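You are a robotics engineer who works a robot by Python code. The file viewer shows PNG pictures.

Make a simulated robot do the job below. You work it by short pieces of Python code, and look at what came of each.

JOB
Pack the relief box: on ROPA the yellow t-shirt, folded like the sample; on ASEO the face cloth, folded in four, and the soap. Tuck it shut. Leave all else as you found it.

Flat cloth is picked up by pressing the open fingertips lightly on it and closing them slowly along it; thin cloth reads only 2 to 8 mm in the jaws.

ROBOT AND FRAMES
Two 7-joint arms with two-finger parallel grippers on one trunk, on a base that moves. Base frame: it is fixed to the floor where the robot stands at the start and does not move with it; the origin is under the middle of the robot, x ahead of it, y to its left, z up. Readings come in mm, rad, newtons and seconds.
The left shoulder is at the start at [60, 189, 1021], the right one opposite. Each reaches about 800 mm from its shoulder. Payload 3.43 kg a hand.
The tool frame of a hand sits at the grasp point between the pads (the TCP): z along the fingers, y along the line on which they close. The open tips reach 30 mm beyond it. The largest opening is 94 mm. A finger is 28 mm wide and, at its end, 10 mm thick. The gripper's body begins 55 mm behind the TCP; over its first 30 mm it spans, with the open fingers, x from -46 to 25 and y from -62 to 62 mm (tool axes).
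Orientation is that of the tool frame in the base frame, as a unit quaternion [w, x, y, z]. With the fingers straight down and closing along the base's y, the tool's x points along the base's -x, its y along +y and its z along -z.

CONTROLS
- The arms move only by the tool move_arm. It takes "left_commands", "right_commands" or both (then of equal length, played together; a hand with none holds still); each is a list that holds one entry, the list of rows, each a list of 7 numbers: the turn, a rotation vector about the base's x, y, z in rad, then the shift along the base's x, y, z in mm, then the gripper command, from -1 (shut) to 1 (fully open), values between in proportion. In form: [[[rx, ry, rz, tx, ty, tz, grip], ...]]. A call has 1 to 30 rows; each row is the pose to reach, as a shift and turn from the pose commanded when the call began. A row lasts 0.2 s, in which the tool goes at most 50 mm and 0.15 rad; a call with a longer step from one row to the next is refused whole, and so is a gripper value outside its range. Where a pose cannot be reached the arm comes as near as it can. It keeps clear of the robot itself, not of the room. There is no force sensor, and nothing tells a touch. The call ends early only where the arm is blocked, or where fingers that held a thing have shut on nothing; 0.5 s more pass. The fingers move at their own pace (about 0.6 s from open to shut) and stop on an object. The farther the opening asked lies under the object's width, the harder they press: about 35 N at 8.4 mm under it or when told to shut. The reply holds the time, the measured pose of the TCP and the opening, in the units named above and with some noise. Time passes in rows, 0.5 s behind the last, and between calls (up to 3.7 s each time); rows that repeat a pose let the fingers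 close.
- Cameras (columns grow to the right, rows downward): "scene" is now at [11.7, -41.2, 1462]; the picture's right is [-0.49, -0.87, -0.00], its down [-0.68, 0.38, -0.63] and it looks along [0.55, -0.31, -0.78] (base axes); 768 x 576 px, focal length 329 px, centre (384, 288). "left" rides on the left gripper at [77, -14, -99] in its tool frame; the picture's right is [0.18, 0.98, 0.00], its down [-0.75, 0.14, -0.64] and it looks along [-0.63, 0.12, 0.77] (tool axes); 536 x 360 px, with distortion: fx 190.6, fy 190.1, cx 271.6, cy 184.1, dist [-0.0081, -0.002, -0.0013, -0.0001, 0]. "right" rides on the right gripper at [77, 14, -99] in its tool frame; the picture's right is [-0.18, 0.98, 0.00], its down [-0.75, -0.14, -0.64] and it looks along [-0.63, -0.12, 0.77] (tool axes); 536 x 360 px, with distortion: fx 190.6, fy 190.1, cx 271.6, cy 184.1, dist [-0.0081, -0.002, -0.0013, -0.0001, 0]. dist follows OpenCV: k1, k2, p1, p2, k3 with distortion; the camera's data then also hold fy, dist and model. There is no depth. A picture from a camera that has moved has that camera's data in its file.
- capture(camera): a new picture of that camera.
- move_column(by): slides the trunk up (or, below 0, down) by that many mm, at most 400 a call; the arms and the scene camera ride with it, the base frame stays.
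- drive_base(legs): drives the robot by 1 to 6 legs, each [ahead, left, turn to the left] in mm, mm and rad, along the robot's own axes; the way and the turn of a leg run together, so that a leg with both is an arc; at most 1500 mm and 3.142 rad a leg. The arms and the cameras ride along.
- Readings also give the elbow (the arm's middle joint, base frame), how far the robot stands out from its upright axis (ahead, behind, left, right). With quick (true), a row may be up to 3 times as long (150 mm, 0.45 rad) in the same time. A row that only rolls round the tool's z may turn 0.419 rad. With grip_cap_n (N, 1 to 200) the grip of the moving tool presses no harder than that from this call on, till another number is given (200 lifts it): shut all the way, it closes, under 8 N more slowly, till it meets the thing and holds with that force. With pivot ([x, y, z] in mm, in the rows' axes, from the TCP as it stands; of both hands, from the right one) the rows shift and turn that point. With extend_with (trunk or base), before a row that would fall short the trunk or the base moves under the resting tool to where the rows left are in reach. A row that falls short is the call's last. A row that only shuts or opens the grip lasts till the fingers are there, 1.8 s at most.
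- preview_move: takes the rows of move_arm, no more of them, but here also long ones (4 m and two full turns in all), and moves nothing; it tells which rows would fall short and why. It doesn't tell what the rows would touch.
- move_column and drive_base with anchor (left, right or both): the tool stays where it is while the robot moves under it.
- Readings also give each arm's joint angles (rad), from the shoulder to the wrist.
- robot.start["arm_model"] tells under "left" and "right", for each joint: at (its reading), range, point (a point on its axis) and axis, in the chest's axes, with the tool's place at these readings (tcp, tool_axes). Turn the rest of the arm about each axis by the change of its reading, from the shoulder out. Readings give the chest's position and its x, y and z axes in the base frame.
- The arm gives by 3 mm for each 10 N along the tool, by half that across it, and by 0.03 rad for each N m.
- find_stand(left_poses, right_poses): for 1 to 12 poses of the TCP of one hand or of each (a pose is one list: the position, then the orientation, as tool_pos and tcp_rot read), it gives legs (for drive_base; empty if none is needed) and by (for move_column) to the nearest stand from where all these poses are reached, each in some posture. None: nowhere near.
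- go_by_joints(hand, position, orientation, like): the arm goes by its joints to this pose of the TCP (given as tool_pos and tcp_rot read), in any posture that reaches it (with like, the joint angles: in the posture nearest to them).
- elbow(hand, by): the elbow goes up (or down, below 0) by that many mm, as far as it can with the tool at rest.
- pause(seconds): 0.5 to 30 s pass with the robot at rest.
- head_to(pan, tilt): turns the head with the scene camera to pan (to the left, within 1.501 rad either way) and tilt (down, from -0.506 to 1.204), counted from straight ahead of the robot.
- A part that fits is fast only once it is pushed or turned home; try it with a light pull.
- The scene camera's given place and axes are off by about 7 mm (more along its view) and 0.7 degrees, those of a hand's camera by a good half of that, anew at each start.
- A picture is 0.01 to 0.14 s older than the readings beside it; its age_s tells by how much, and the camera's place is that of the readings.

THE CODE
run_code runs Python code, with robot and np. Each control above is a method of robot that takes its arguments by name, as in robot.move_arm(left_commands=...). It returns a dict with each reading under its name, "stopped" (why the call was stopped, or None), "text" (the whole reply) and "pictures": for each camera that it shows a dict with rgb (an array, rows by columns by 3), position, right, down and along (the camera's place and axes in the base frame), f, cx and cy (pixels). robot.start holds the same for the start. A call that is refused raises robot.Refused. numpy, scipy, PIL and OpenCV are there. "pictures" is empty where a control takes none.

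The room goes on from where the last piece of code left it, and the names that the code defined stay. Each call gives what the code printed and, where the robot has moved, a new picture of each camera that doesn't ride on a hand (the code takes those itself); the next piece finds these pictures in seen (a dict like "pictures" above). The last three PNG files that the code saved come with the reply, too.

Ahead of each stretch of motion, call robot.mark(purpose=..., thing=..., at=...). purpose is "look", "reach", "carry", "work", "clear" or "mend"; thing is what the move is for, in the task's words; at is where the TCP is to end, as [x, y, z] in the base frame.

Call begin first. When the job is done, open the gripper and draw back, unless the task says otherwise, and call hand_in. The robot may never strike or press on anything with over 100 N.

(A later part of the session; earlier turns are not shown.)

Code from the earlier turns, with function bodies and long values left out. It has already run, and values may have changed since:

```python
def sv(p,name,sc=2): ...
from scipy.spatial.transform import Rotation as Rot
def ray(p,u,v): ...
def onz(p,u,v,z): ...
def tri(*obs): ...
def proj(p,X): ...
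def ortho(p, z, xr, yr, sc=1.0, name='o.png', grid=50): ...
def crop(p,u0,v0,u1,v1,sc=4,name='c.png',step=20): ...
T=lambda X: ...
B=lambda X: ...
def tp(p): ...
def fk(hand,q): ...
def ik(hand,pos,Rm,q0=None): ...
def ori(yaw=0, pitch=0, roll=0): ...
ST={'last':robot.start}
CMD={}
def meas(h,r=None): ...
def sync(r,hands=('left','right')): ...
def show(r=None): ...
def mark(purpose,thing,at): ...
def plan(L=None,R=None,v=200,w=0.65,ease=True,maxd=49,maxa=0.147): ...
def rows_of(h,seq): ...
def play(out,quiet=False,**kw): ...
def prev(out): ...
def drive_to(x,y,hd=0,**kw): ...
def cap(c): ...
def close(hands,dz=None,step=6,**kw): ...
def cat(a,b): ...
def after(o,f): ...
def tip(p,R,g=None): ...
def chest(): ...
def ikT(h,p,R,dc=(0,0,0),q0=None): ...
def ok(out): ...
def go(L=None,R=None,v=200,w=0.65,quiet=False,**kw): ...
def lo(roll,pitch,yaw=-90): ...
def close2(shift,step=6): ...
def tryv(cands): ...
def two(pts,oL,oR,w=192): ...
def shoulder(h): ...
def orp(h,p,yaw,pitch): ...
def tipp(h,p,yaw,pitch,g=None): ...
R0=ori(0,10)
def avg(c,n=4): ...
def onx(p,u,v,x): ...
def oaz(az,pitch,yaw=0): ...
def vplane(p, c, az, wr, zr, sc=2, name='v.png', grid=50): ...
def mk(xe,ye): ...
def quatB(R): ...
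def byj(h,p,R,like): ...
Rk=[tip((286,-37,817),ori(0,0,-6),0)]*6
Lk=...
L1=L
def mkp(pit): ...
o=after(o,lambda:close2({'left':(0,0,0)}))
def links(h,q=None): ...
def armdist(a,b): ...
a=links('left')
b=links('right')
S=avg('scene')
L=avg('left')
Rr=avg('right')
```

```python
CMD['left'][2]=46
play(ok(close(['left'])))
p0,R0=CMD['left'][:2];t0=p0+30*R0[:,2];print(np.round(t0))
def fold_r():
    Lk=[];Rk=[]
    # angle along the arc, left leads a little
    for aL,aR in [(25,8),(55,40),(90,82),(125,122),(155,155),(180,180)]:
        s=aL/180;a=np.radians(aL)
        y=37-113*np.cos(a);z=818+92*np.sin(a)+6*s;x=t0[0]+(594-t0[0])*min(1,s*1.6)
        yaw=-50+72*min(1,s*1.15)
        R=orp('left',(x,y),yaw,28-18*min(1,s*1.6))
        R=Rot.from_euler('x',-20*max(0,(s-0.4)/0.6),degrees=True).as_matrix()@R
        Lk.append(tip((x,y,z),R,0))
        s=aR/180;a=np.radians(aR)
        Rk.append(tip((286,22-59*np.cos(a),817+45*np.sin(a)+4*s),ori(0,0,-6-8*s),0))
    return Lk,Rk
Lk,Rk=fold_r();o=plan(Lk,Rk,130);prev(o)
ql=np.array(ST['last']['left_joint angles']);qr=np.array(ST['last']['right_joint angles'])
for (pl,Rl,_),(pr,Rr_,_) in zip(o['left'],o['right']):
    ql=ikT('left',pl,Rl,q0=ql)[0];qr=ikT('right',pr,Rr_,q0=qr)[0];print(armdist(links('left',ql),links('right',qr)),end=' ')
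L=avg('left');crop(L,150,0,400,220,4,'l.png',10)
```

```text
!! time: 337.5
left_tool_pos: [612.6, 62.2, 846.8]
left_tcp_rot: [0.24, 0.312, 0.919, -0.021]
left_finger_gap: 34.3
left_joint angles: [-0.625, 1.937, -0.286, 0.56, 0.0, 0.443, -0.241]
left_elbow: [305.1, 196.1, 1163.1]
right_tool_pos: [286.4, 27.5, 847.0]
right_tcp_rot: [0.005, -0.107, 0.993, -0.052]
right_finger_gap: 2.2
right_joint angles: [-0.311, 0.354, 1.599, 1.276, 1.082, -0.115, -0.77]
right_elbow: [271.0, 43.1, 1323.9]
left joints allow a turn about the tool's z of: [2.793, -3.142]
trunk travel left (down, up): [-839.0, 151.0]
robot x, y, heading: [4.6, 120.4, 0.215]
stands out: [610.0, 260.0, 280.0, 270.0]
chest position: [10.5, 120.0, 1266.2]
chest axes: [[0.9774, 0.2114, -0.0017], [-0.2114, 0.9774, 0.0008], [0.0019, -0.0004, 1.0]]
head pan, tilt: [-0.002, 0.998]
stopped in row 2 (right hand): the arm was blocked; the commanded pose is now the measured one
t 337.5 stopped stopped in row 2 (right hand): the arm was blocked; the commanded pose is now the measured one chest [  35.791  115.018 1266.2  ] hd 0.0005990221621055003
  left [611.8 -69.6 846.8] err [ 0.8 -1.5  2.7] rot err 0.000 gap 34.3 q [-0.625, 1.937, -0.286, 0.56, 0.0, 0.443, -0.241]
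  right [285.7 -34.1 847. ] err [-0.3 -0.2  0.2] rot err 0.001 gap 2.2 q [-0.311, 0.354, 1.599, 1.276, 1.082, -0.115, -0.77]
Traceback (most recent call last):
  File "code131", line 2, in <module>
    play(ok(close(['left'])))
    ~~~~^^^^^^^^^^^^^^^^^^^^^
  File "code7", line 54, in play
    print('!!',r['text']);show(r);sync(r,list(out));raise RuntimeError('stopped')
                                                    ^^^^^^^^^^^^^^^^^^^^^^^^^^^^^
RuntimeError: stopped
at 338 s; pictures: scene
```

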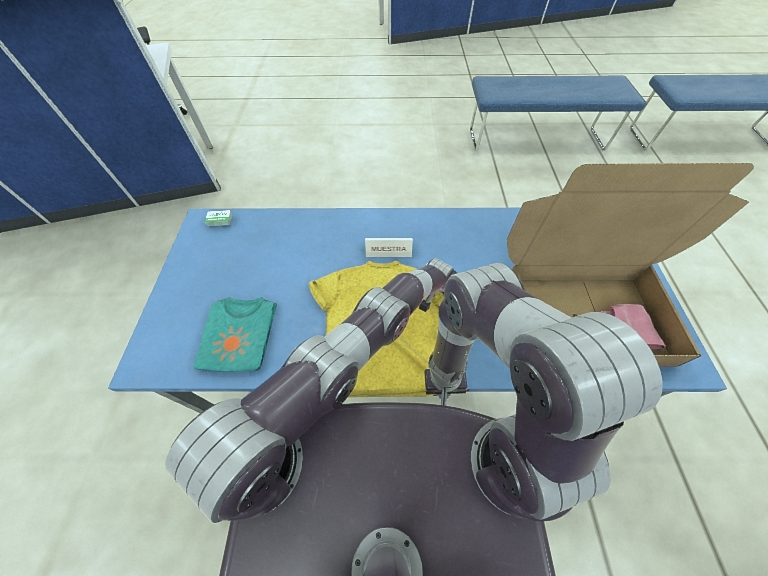

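```python
CMD['left'][2]=34;CMD['right'][2]=0
pl,Rl,_=CMD['left']
o=plan([(pl,Rl,34),(pl+[-2,1,-4],Rl,30)],[tip((286,-37,817),ori(0,0,0),0),tip((286,-37,817),ori(0,0,12),0)],60,w=0.4)
o=after(o,lambda:close(['left','right']))
ok(o);play(o)
a=links('left');b=links('right');print(armdist(a,b))
L=avg('left');crop(L,150,0,400,220,4,'l.png',10)
```

```text
!! time: 338.6
left_tool_pos: [613.9, 61.6, 849.0]
left_tcp_rot: [0.242, 0.311, 0.919, -0.02]
left_finger_gap: 34.3
left_joint angles: [-0.625, 1.937, -0.288, 0.555, -0.002, 0.447, -0.241]
left_elbow: [305.1, 196.1, 1163.1]
right_tool_pos: [287.5, 25.7, 847.6]
right_tcp_rot: [0.001, -0.108, 0.994, -0.025]
right_finger_gap: 2.4
right_joint angles: [-0.25, 0.326, 1.632, 1.262, 0.661, -0.082, -0.414]
right_elbow: [271.8, 31.0, 1325.2]
left joints allow a turn about the tool's z of: [2.793, -3.142]
right joints allow a turn about the tool's z of: [3.665, -3.142]
trunk travel left (down, up): [-839.0, 151.0]
robot x, y, heading: [4.6, 120.4, 0.215]
stands out: [620.0, 260.0, 280.0, 270.0]
chest position: [10.4, 119.7, 1266.6]
chest axes: [[0.9774, 0.2114, -0.0016], [-0.2114, 0.9774, 0.0009], [0.0017, -0.0006, 1.0]]
head pan, tilt: [-0.002, 0.998]
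stopped in row 2 (right hand): the arm was blocked; the commanded pose is now the measured one
t 338.6 stopped stopped in row 2 (right hand): the arm was blocked; the commanded pose is now the measured one chest [  35.63   114.747 1266.6  ] hd 0.0005990221621055003
  left [613.  -70.4 849. ] err [ 3.1 -1.9  6.2] rot err 0.005 gap 34.3 q [-0.625, 1.937, -0.288, 0.555, -0.002, 0.447, -0.241]
  right [286.4 -36.1 847.6] err [0.4 7.2 1.3] rot err 0.259 gap 2.4 q [-0.25, 0.326, 1.632, 1.262, 0.661, -0.082, -0.414]
Traceback (most recent call last):
  File "code132", line 5, in <module>
    ok(o);play(o)
          ~~~~^^^
  File "code7", line 54, in play
    print('!!',r['text']);show(r);sync(r,list(out));raise RuntimeError('stopped')
                                                    ^^^^^^^^^^^^^^^^^^^^^^^^^^^^^
RuntimeError: stopped
at 339 s; pictures: scene
```

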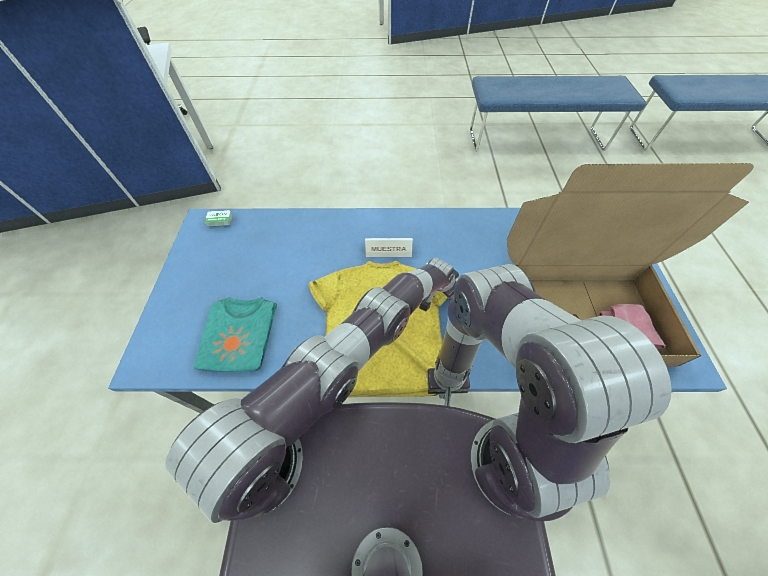

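```python
CMD['left'][2]=34;CMD['right'][2]=0
pl,Rl,_=CMD['left']
mark('mend','yellow t-shirt sleeve',pl+[-6,4,30])
go([(pl+[-6,4,30],Rl,48)],None,90)
r=robot.move_column(by=-75,anchor='both');print(r['stopped']);sync(r);show(r)
```

```text
t 339.5 stopped None chest [  35.672  114.942 1266.6  ] hd 0.0005990221621055003
  left [606.5 -66.5 879.8] err [-0.4 -0.   0.8] rot err 0.000 gap 48.0 q [-0.627, 1.724, -0.283, 0.916, -0.005, 0.293, -0.236]
  right [286.5 -36.  847.5] err [ 0.1  0.1 -0.1] rot err 0.002 gap 2.4 q [-0.25, 0.326, 1.632, 1.262, 0.663, -0.082, -0.414]
None
t 341.9 stopped None chest [  35.672  114.942 1230.7  ] hd 0.0005990221621055003
  left [607.  -66.4 880.3] err [0. 0. 0.] rot err 0.000 gap 48.0 q [-0.625, 1.569, -0.218, 1.016, -0.005, 0.283, -0.237]
  right [286.7 -36.  849.1] err [0. 0. 0.] rot err 0.000 gap 2.4 q [-0.246, 0.202, 1.529, 1.482, 0.707, -0.075, -0.461]
at 342 s; pictures: scene
```

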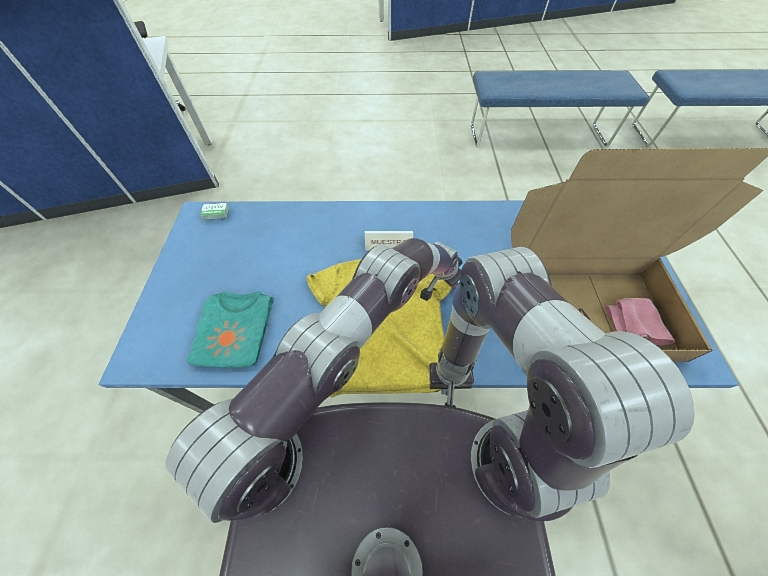

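```python
print(r['text'][-300:])
p,R,g=tipp('left',(620,-76,814),-50,30,50)
print(np.round(ikT('left',p,R)[0],2))
o=plan([(p,R,g)],None,70);o=after(o,lambda:close2({'left':(0,0,0)}));ok(o)
mark('reach','yellow t-shirt sleeve',p);play(o)
L=avg('left');crop(L,150,0,400,220,4,'l.png',10)
```

```text
can: row 1
trunk travel left (down, up): [-803.0, 187.0]
robot x, y, heading: [4.6, 120.4, 0.215]
stands out: [620.0, 260.0, 280.0, 270.0]
chest position: [10.4, 119.9, 1230.7]
chest axes: [[0.9774, 0.2114, -0.0017], [-0.2114, 0.9774, 0.0009], [0.0018, -0.0005, 1.0]]
head pan, tilt: [-0.002, 0.998]
[-0.63  1.7  -0.21  0.89 -0.    0.24 -0.24]
t 346.9 stopped None chest [  35.672  114.942 1230.7  ] hd 0.0005990221621055003
  left [607.4 -67.5 840.4] err [-0.4 -0.3  0.4] rot err 0.002 gap 3.6 q [-0.625, 1.688, -0.202, 0.897, 0.003, 0.236, -0.25]
  right [286.6 -36.  849.1] err [-0.1  0.   0. ] rot err 0.000 gap 2.4 q [-0.246, 0.204, 1.529, 1.482, 0.707, -0.075, -0.463]
at 347 s; pictures: scene, l.png
```

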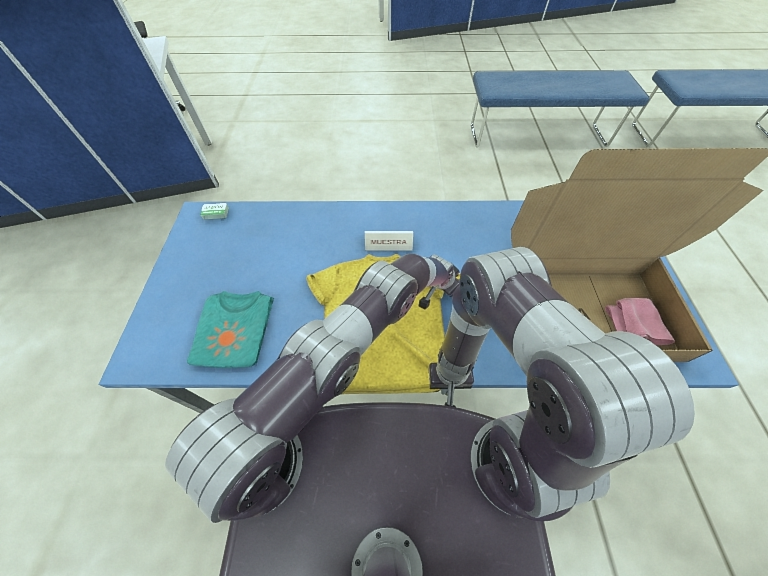

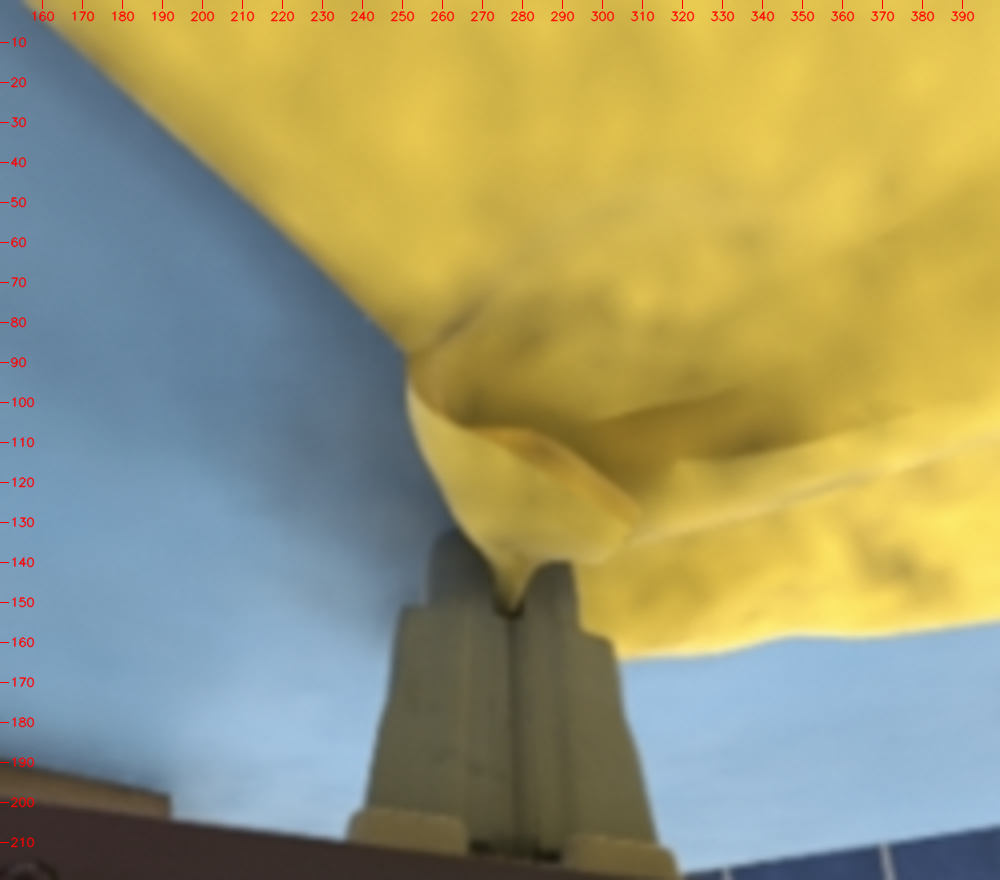

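```python
def tips(h): p,R=CMD[h][:2];return p+30*R[:,2]
def clear(o):
    q={h:np.array(ST['last'][h+'_joint angles']) for h in CMD};res=[]
    N=len(next(iter(o.values())))
    for i in range(N):
        for h in o: q[h]=ikT(h,o[h][i][0],o[h][i][1],q0=q[h])[0]
        res.append((armdist(links('left',q['left']),links('right',q['right']))[0],round(q['left'][1],2),round(q['right'][1],2)))
    print(res)
t0=tips('left');print(np.round(t0),np.round(tips('right')))
def fold_r(rr=-12):
    Lk=[];Rk=[]
    for aL,aR in [(25,15),(55,45),(90,85),(125,122),(155,155),(180,180)]:
        s=aL/180;a=np.radians(aL)
        y=37-113*np.cos(a);z=816+95*np.sin(a)+9*s;x=t0[0]+(594-t0[0])*min(1,s*1.8)
        yaw=-50+72*min(1,s*1.15)
        R=orp('left',(x,y),yaw,30-20*min(1,s*1.5))
        R=Rot.from_euler('x',-20*max(0,(s-0.4)/0.6),degrees=True).as_matrix()@R
        Lk.append(tip((x,y,z),R,0))
        s=aR/180;a=np.radians(aR)
        Rk.append(tip((286,22-59*np.cos(a),819+43*np.sin(a)+2*s),ori(0,0,-3+(rr+3)*s),0))
    return Lk,Rk
Lk,Rk=fold_r();o=plan(Lk,Rk,130);prev(o);clear(o)
```

```text
[620. -76. 814.] [287. -38. 819.]
13 rows: every row is in reach
[(145, np.float64(1.64), np.float64(0.2)), (142, np.float64(1.55), np.float64(0.21)), (137, np.float64(1.46), np.float64(0.22)), (134, np.float64(1.38), np.float64(0.25)), (133, np.float64(1.31), np.float64(0.3)), (132, np.float64(1.25), np.float64(0.38)), (131, np.float64(1.22), np.float64(0.46)), (131, np.float64(1.21), np.float64(0.55)), (129, np.float64(1.21), np.float64(0.64)), (127, np.float64(1.23), np.float64(0.75)), (126, np.float64(1.26), np.float64(0.84)), (125, np.float64(1.32), np.float64(0.92)), (125, np.float64(1.36), np.float64(0.95))]
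at 347 s; pictures: scene
```

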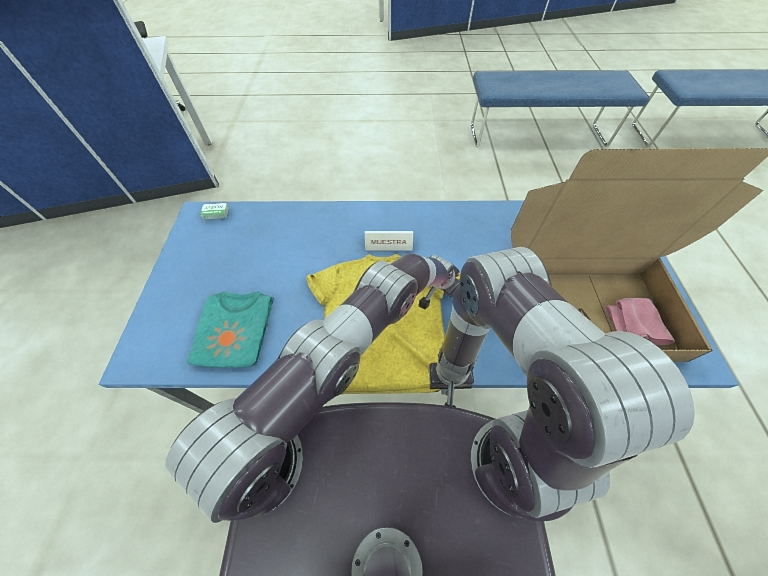

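```python
for rr in (0,6):
    Lk,Rk=fold_r(rr);o=plan(Lk,Rk,130);prev(o);clear(o)
```

```text
13 rows: every row is in reach
[(147, np.float64(1.64), np.float64(0.19)), (148, np.float64(1.55), np.float64(0.17)), (149, np.float64(1.46), np.float64(0.14)), (153, np.float64(1.38), np.float64(0.13)), (158, np.float64(1.31), np.float64(0.14)), (163, np.float64(1.25), np.float64(0.16)), (170, np.float64(1.22), np.float64(0.19)), (175, np.float64(1.21), np.float64(0.23)), (179, np.float64(1.21), np.float64(0.26)), (184, np.float64(1.23), np.float64(0.3)), (188, np.float64(1.26), np.float64(0.34)), (194, np.float64(1.32), np.float64(0.36)), (197, np.float64(1.36), np.float64(0.37))]
13 rows: every row is in reach
[(148, np.float64(1.64), np.float64(0.18)), (151, np.float64(1.55), np.float64(0.15)), (156, np.float64(1.46), np.float64(0.1)), (163, np.float64(1.38), np.float64(0.07)), (171, np.float64(1.31), np.float64(0.05)), (180, np.float64(1.25), np.float64(0.04)), (190, np.float64(1.22), np.float64(0.04)), (199, np.float64(1.21), np.float64(0.05)), (207, np.float64(1.21), np.float64(0.06)), (215, np.float64(1.23), np.float64(0.08)), (223, np.float64(1.26), np.float64(0.09)), (232, np.float64(1.32), np.float64(0.1)), (234, np.float64(1.36), np.float64(0.13))]
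at 347 s; pictures: scene
```

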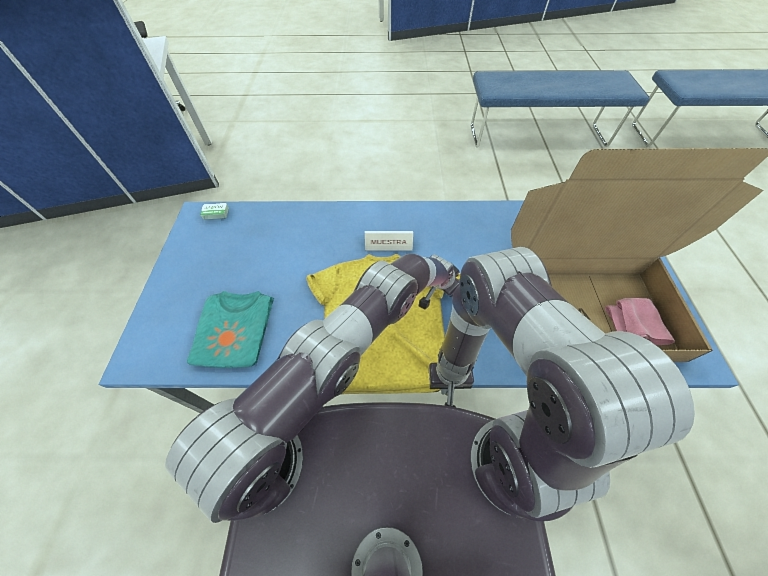

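```python
Lk,Rk=fold_r(0);o=ok(plan(Lk,Rk,120))
mark('work','yellow t-shirt',Lk[-1][0]);play(o)
S=avg('scene');Rr=avg('right');L=avg('left');sv(L,'l.png');sv(Rr,'r.png');ortho(S,808,(250,780),(-150,400),2,'o.png',50)
```

```text
t 350.9 stopped None chest [  35.753  116.255 1230.6  ] hd 0.0005990221621055003
  left [589.2 160.9 852.6] err [ 0.2 -0.6  0.4] rot err 0.003 gap 3.4 q [-0.14, 1.319, 0.045, 1.332, 1.077, 0.417, -0.438]
  right [285.8  82.1 851.5] err [-0.2  1.1  0.5] rot err 0.008 gap 2.4 q [-0.686, 0.386, 1.283, 1.482, 0.934, -0.005, -0.248]
at 351 s; pictures: scene, l.png, r.png, o.png
```

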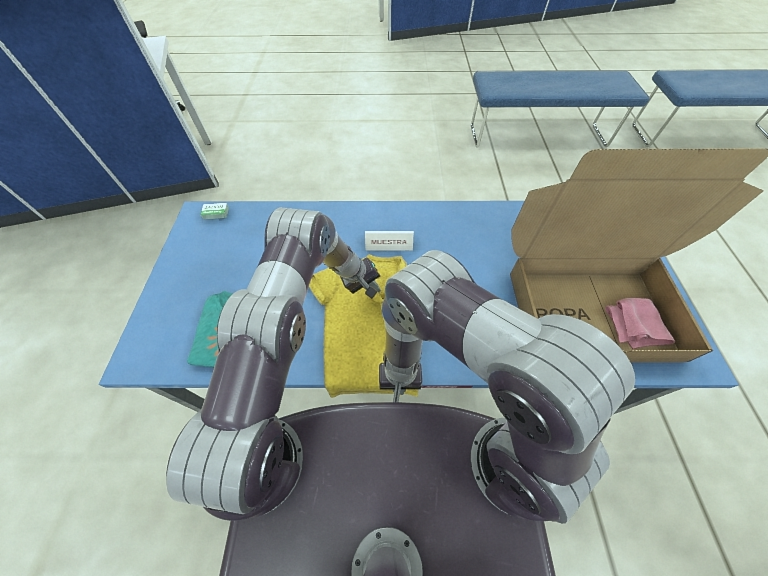

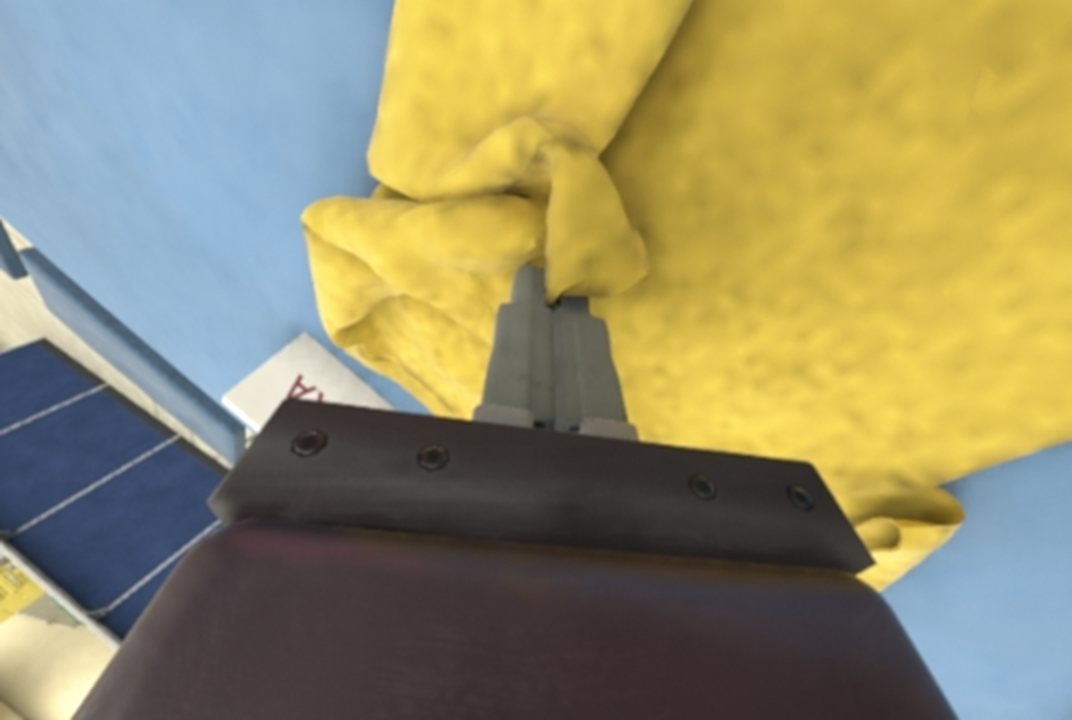

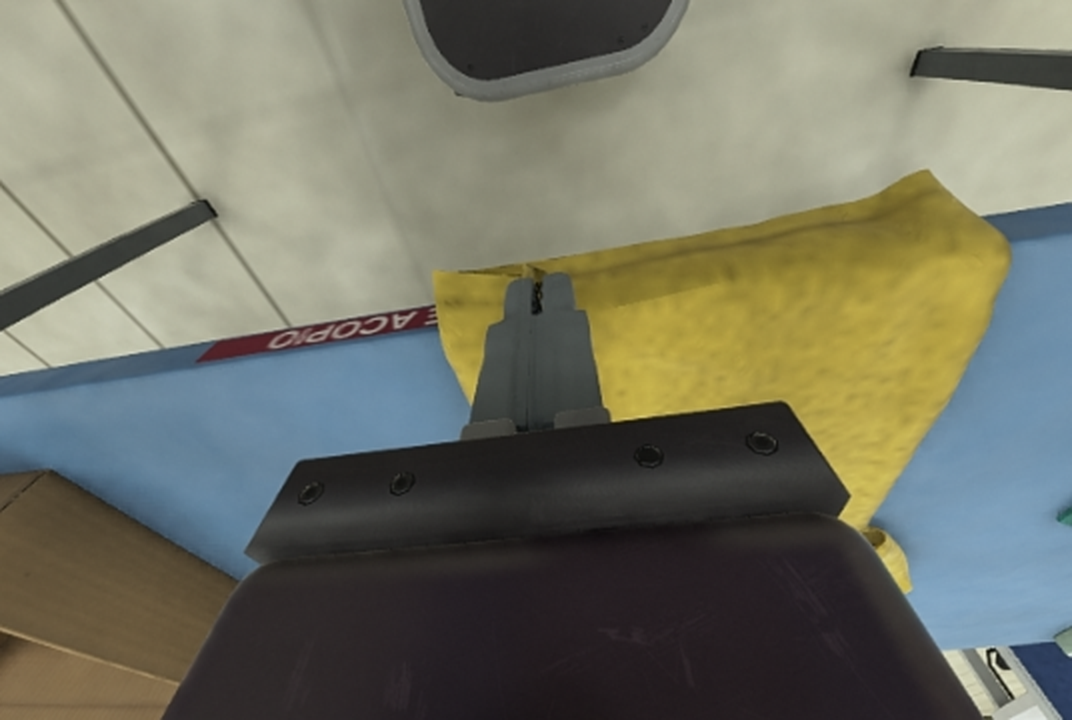

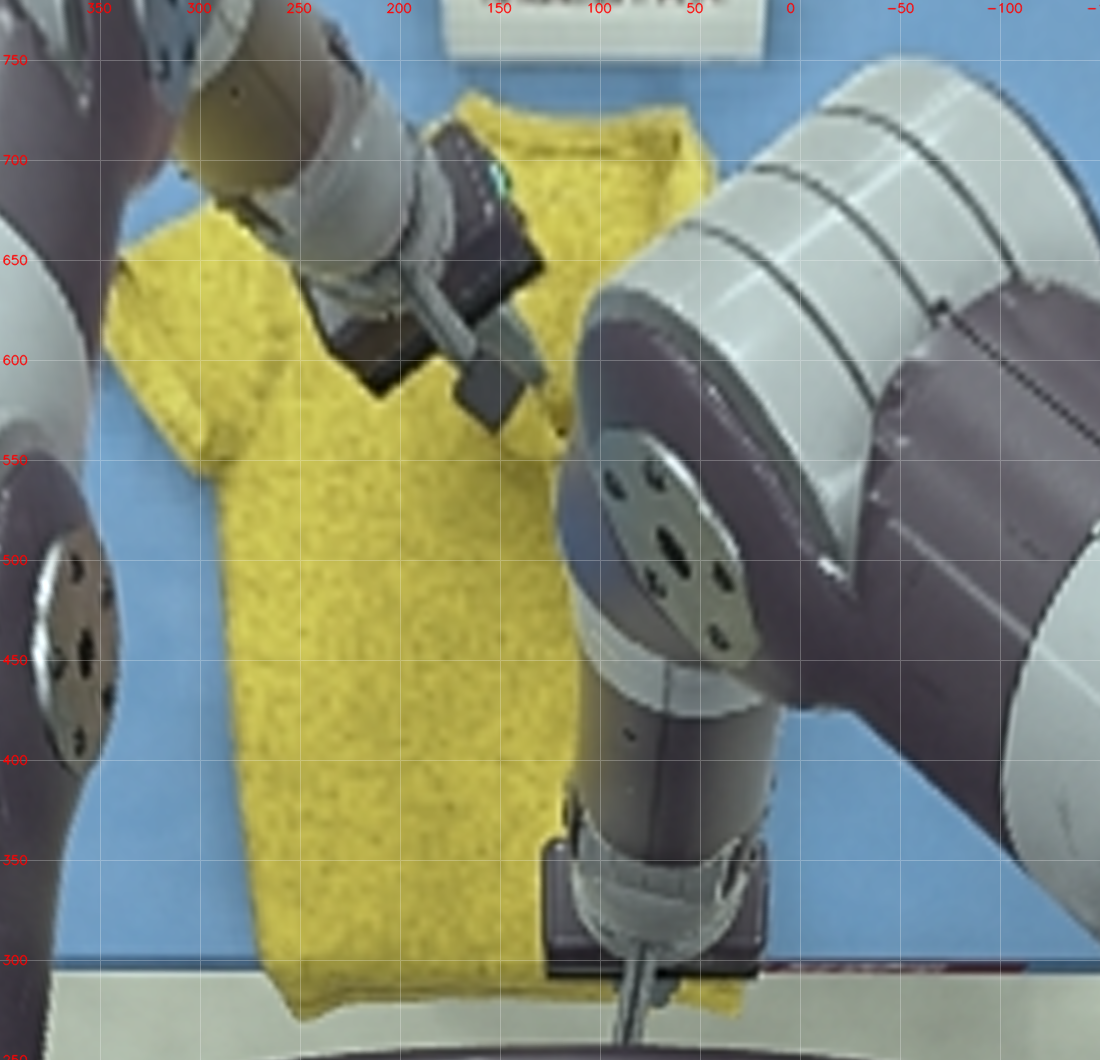

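```python
ortho(L,815,(430,760),(-30,260),3.2,'ol.png',20);crop(L,140,30,360,220,5,'l.png',10)
```

```text
at 351 s; pictures: ol.png, l.png
```

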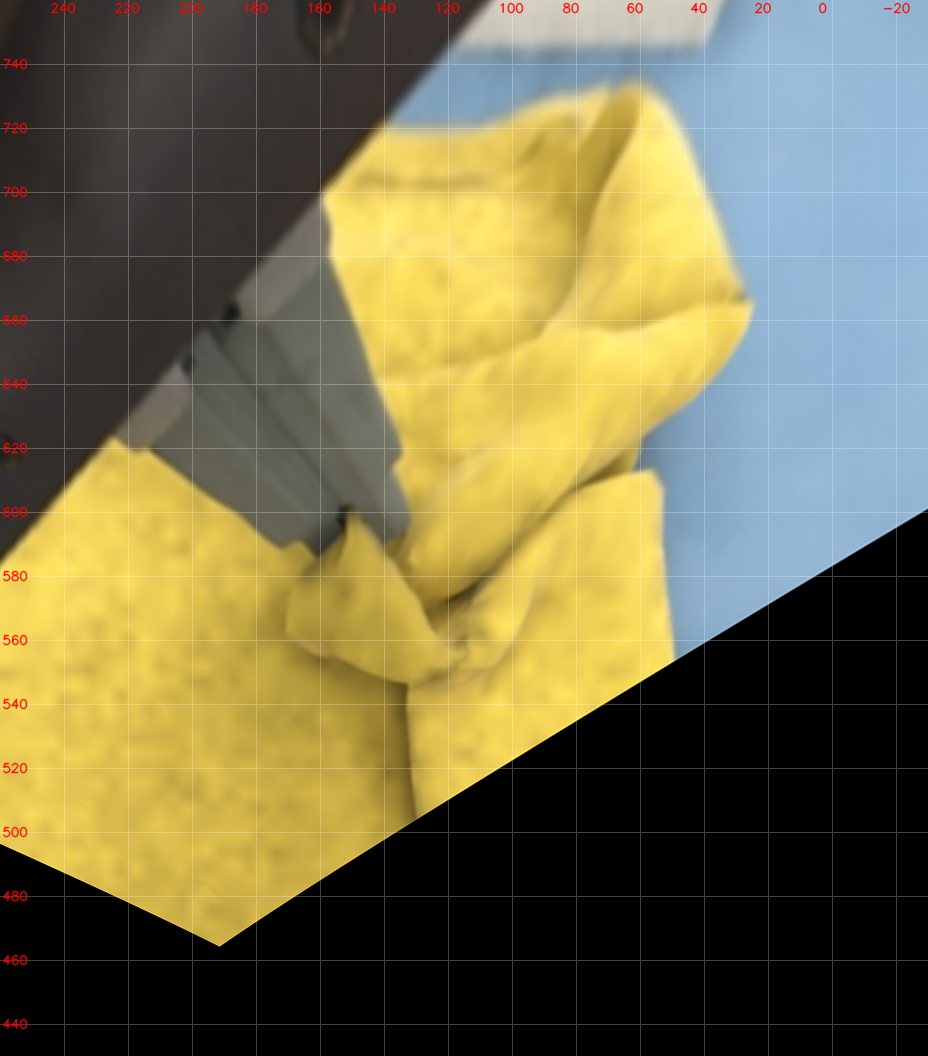

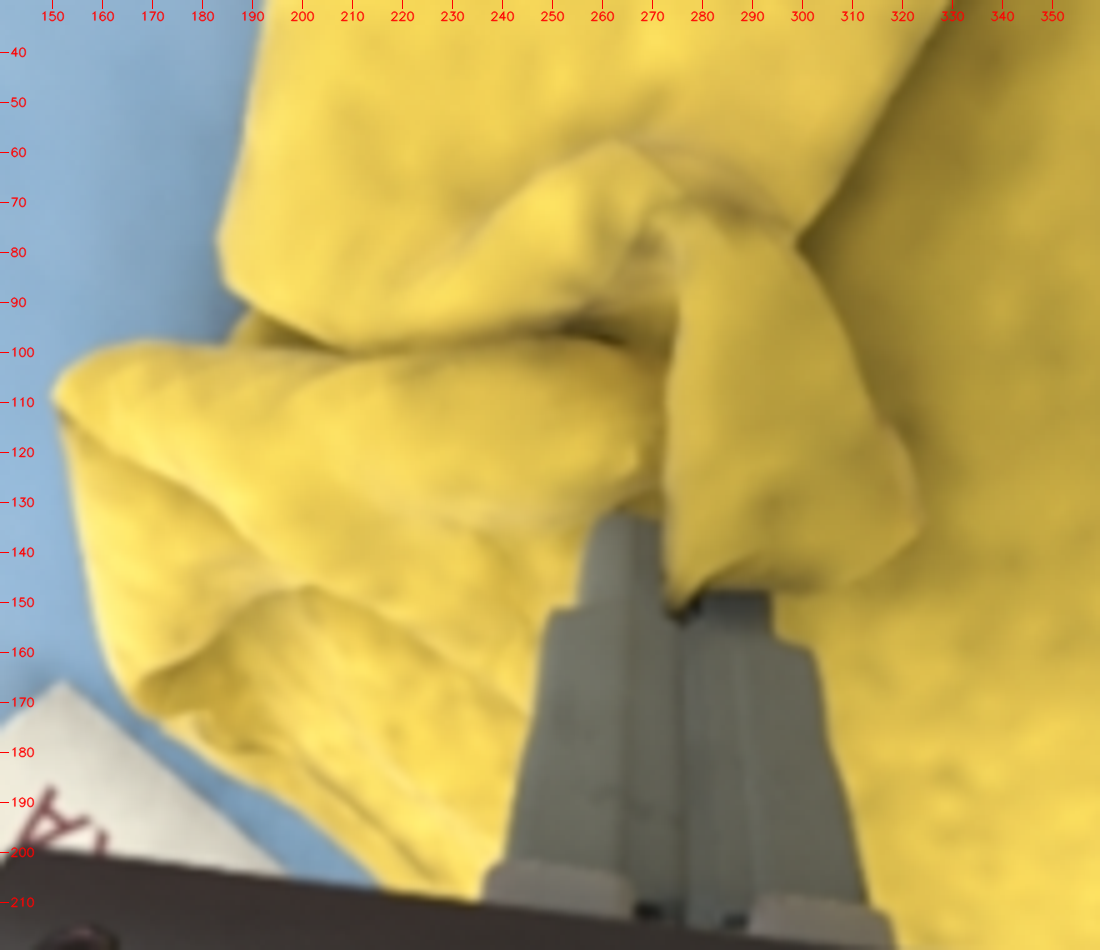

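```python
R1=Rot.from_euler('x',-15,degrees=True).as_matrix()@orp('left',(625,150),12,14)
o=tryv([([tip((606,140,862),R1,0),tip((630,142,868),R1,0)],None,70)])
mark('work','yellow t-shirt sleeve',o['left'][-1][0]);play(o)
L=avg('left');ortho(L,815,(430,760),(-30,260),3.2,'ol.png',20);sv(L,'l.png')
```

```text
0 ok
t 352.4 stopped None chest [  35.711  116.059 1230.6  ] hd 0.0005990221621055003
  left [622.8 150.9 896.1] err [-0.3 -0.7  0.5] rot err 0.004 gap 3.4 q [-0.182, 1.269, -0.023, 1.332, 0.829, 0.372, -0.325]
  right [285.8  81.6 851.7] err [-0.2  0.6  0.7] rot err 0.004 gap 2.4 q [-0.679, 0.36, 1.321, 1.457, 0.929, 0.003, -0.251]
at 353 s; pictures: scene, ol.png, l.png
```

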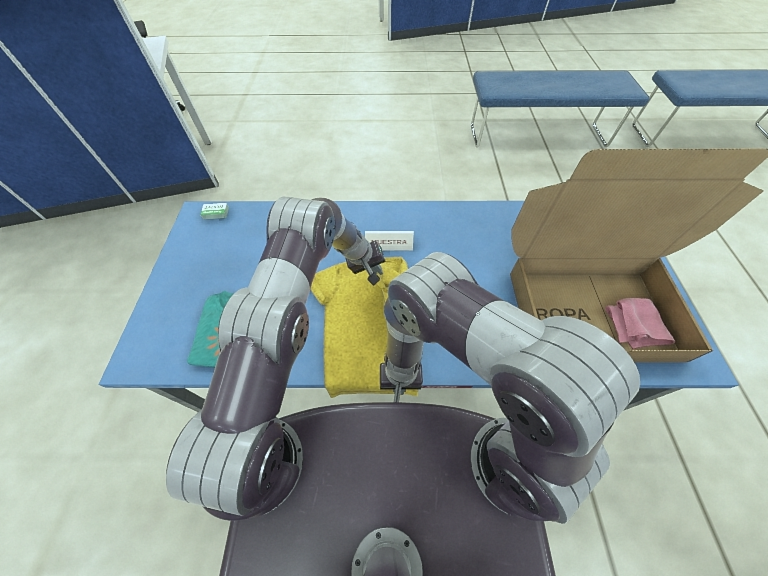

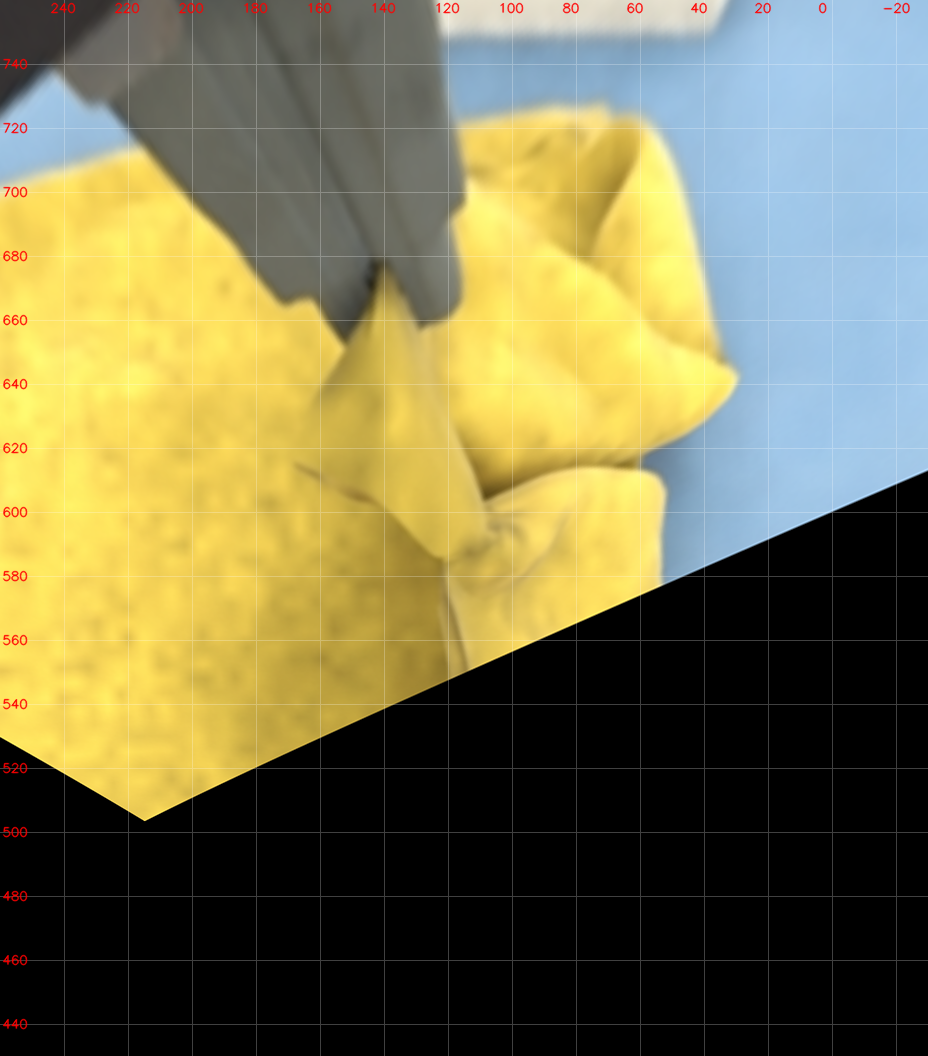

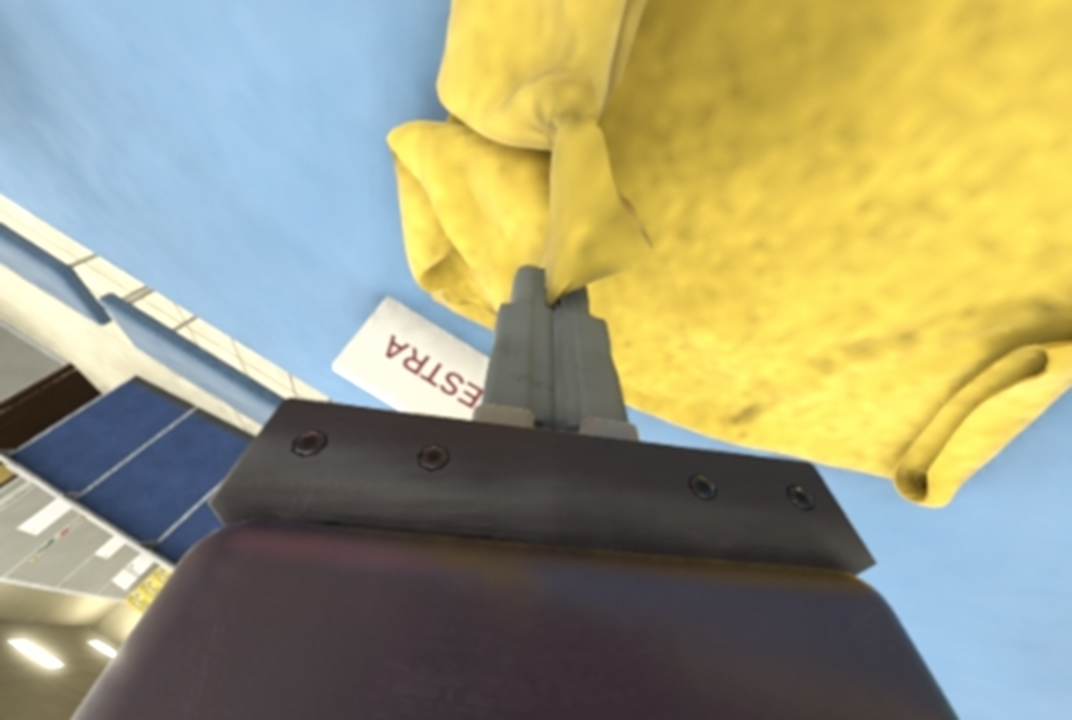

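```python
R1=Rot.from_euler('x',-20,degrees=True).as_matrix()@orp('left',(585,165),22,10)
R2=Rot.from_euler('x',-8,degrees=True).as_matrix()@orp('left',(650,120),10,16)
Lk=[tip((596,150,858),R1,0),tip((578,164,826),R1,0),tip((578,165,826),R1,16),tip((570,200,830),R1,20),tip((590,195,890),R1,35),tip((665,95,905),R2,44)]
Rk=[tip((280,81,821),ori(0),0)]+[tip((276,81,821),ori(0),0)]*5
o=tryv([(Lk,Rk,[80,70,4,70,140,160])])
mark('work','yellow t-shirt sleeve',Lk[1][0]);play(o)
S=avg('scene');L=avg('left');ortho(L,815,(470,760),(-30,260),3.2,'ol.png',20);sv(L,'l.png');ortho(S,808,(250,780),(-150,400),2,'o.png',50)
```

```text
0 ok
t 357.2 stopped None chest [  35.732  116.157 1230.6  ] hd 0.0005990221621055003
  left [657.6 101.2 933.5] err [ 0.4 -0.4  0.3] rot err 0.006 gap 43.7 q [-0.302, 1.33, -0.122, 1.138, 0.278, 0.485, 0.269]
  right [276.3  81.8 850.8] err [ 0.3  0.8 -0.2] rot err 0.005 gap 2.4 q [-0.705, 0.321, 1.377, 1.44, 0.941, 0.003, -0.237]
at 357 s; pictures: scene, ol.png, l.png, o.png
```

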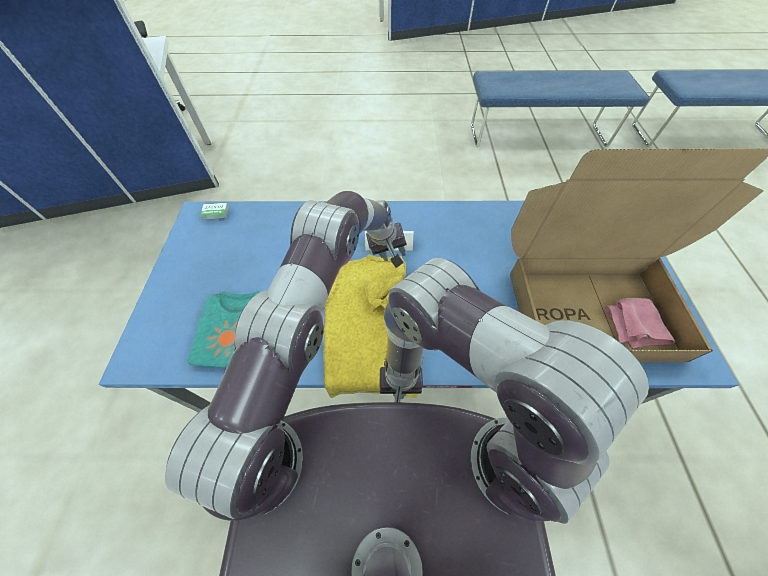

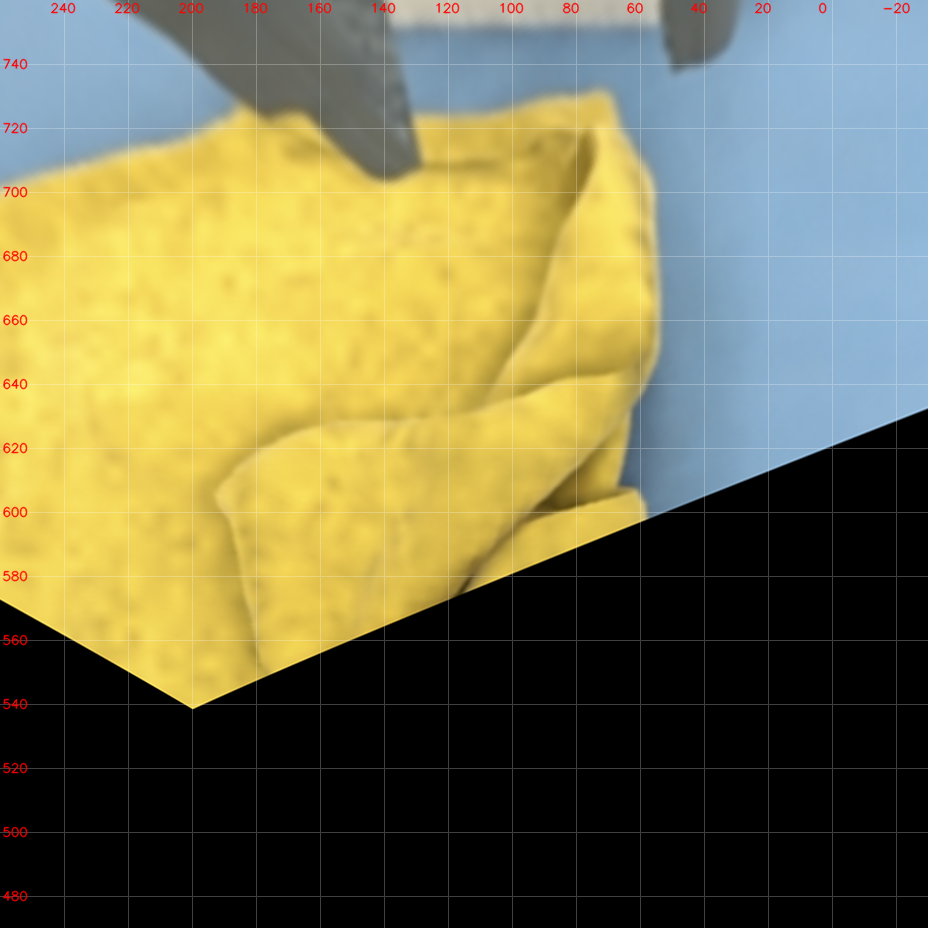

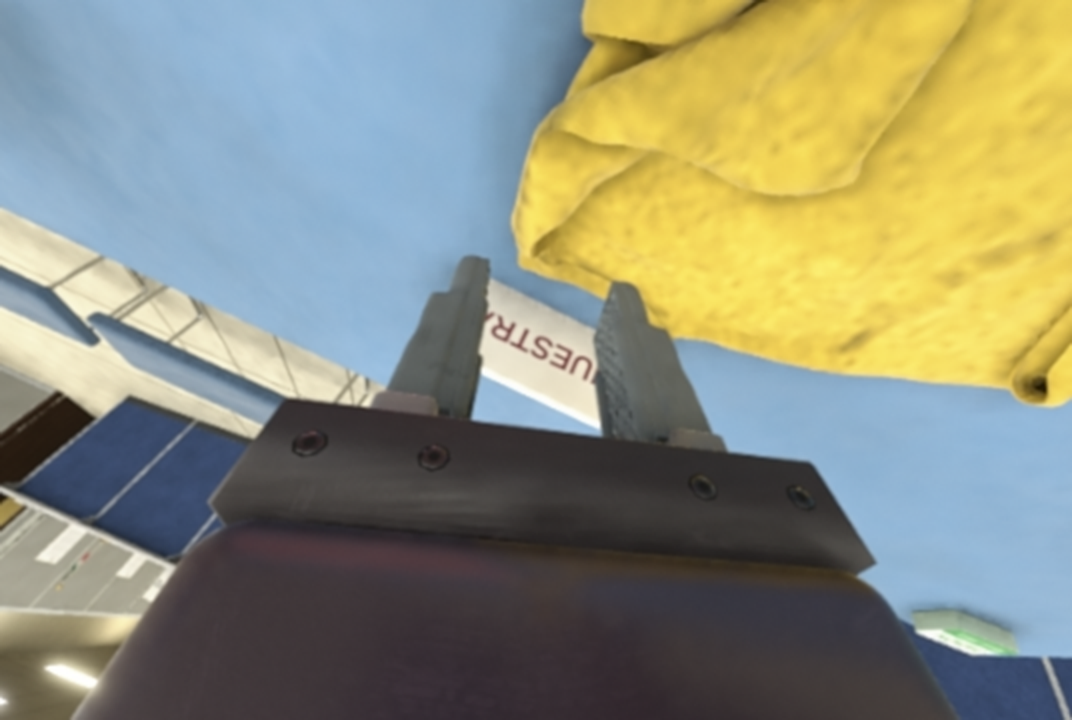

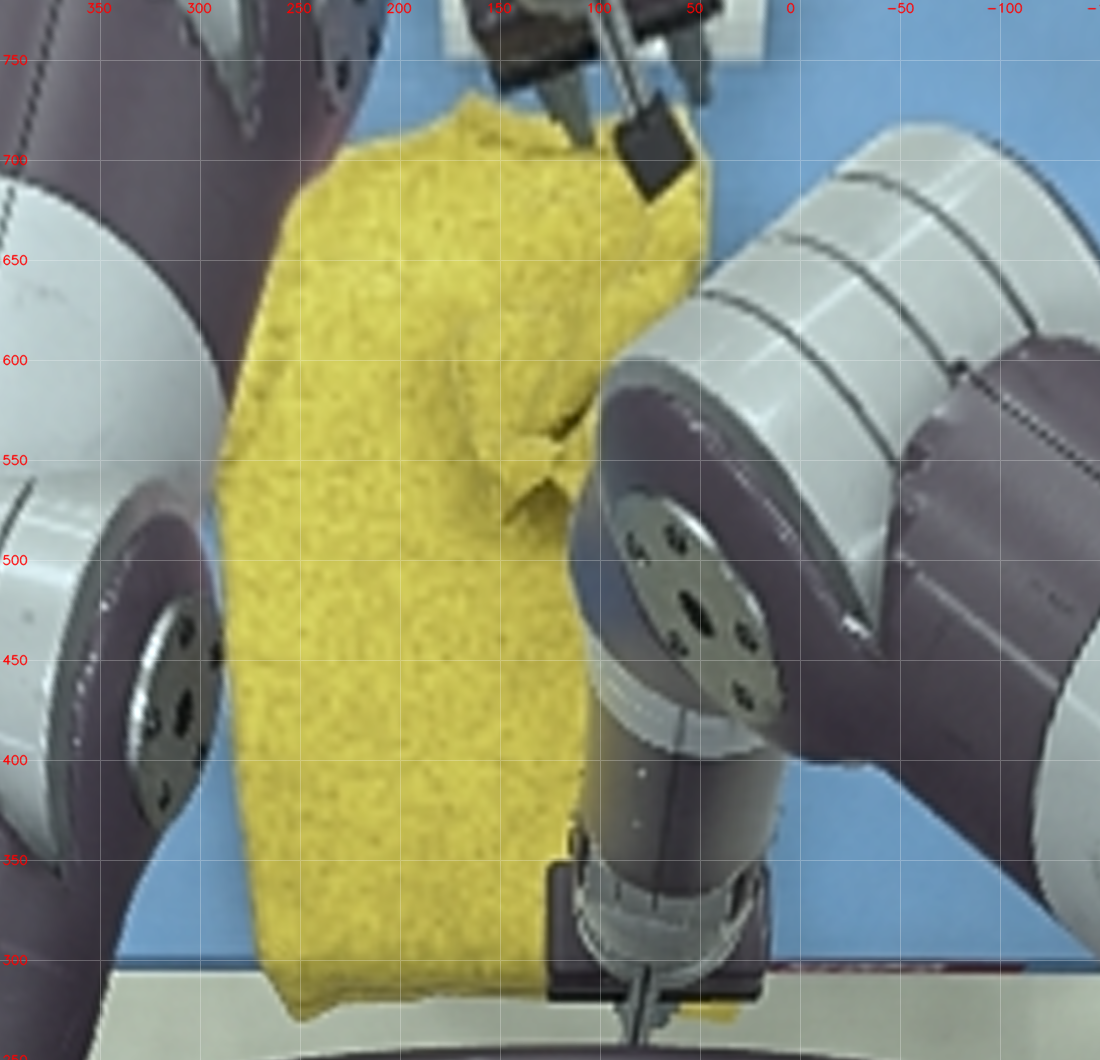

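```python
o=plan([tipp('left',(668,73,850),-10,20,46),tipp('left',(668,73,814),-10,20,46)],None,[120,60])
o=after(o,lambda:close2({'left':(0,0,0)}));ok(o);clear({'left':o['left'][:6]})
mark('reach','yellow t-shirt shoulder',o['left'][-1][0]);play(o)
L=avg('left');sv(L,'l.png')
```

```text
[(158, np.float64(1.37), np.float64(0.32)), (148, np.float64(1.43), np.float64(0.32)), (141, np.float64(1.49), np.float64(0.32)), (139, np.float64(1.53), np.float64(0.32)), (139, np.float64(1.58), np.float64(0.32)), (139, np.float64(1.62), np.float64(0.32))]
t 366.9 stopped None chest [  35.668  115.864 1230.6  ] hd 0.0005990221621055003
  left [659.1  76.1 842.2] err [ 0.6 -0.8  0. ] rot err 0.005 gap 5.8 q [-0.384, 1.628, -0.129, 0.834, -0.003, 0.461, 0.213]
  right [276.4  81.5 850.7] err [ 0.4  0.5 -0.3] rot err 0.005 gap 2.4 q [-0.705, 0.321, 1.377, 1.442, 0.941, 0.003, -0.237]
at 367 s; pictures: scene, l.png
```

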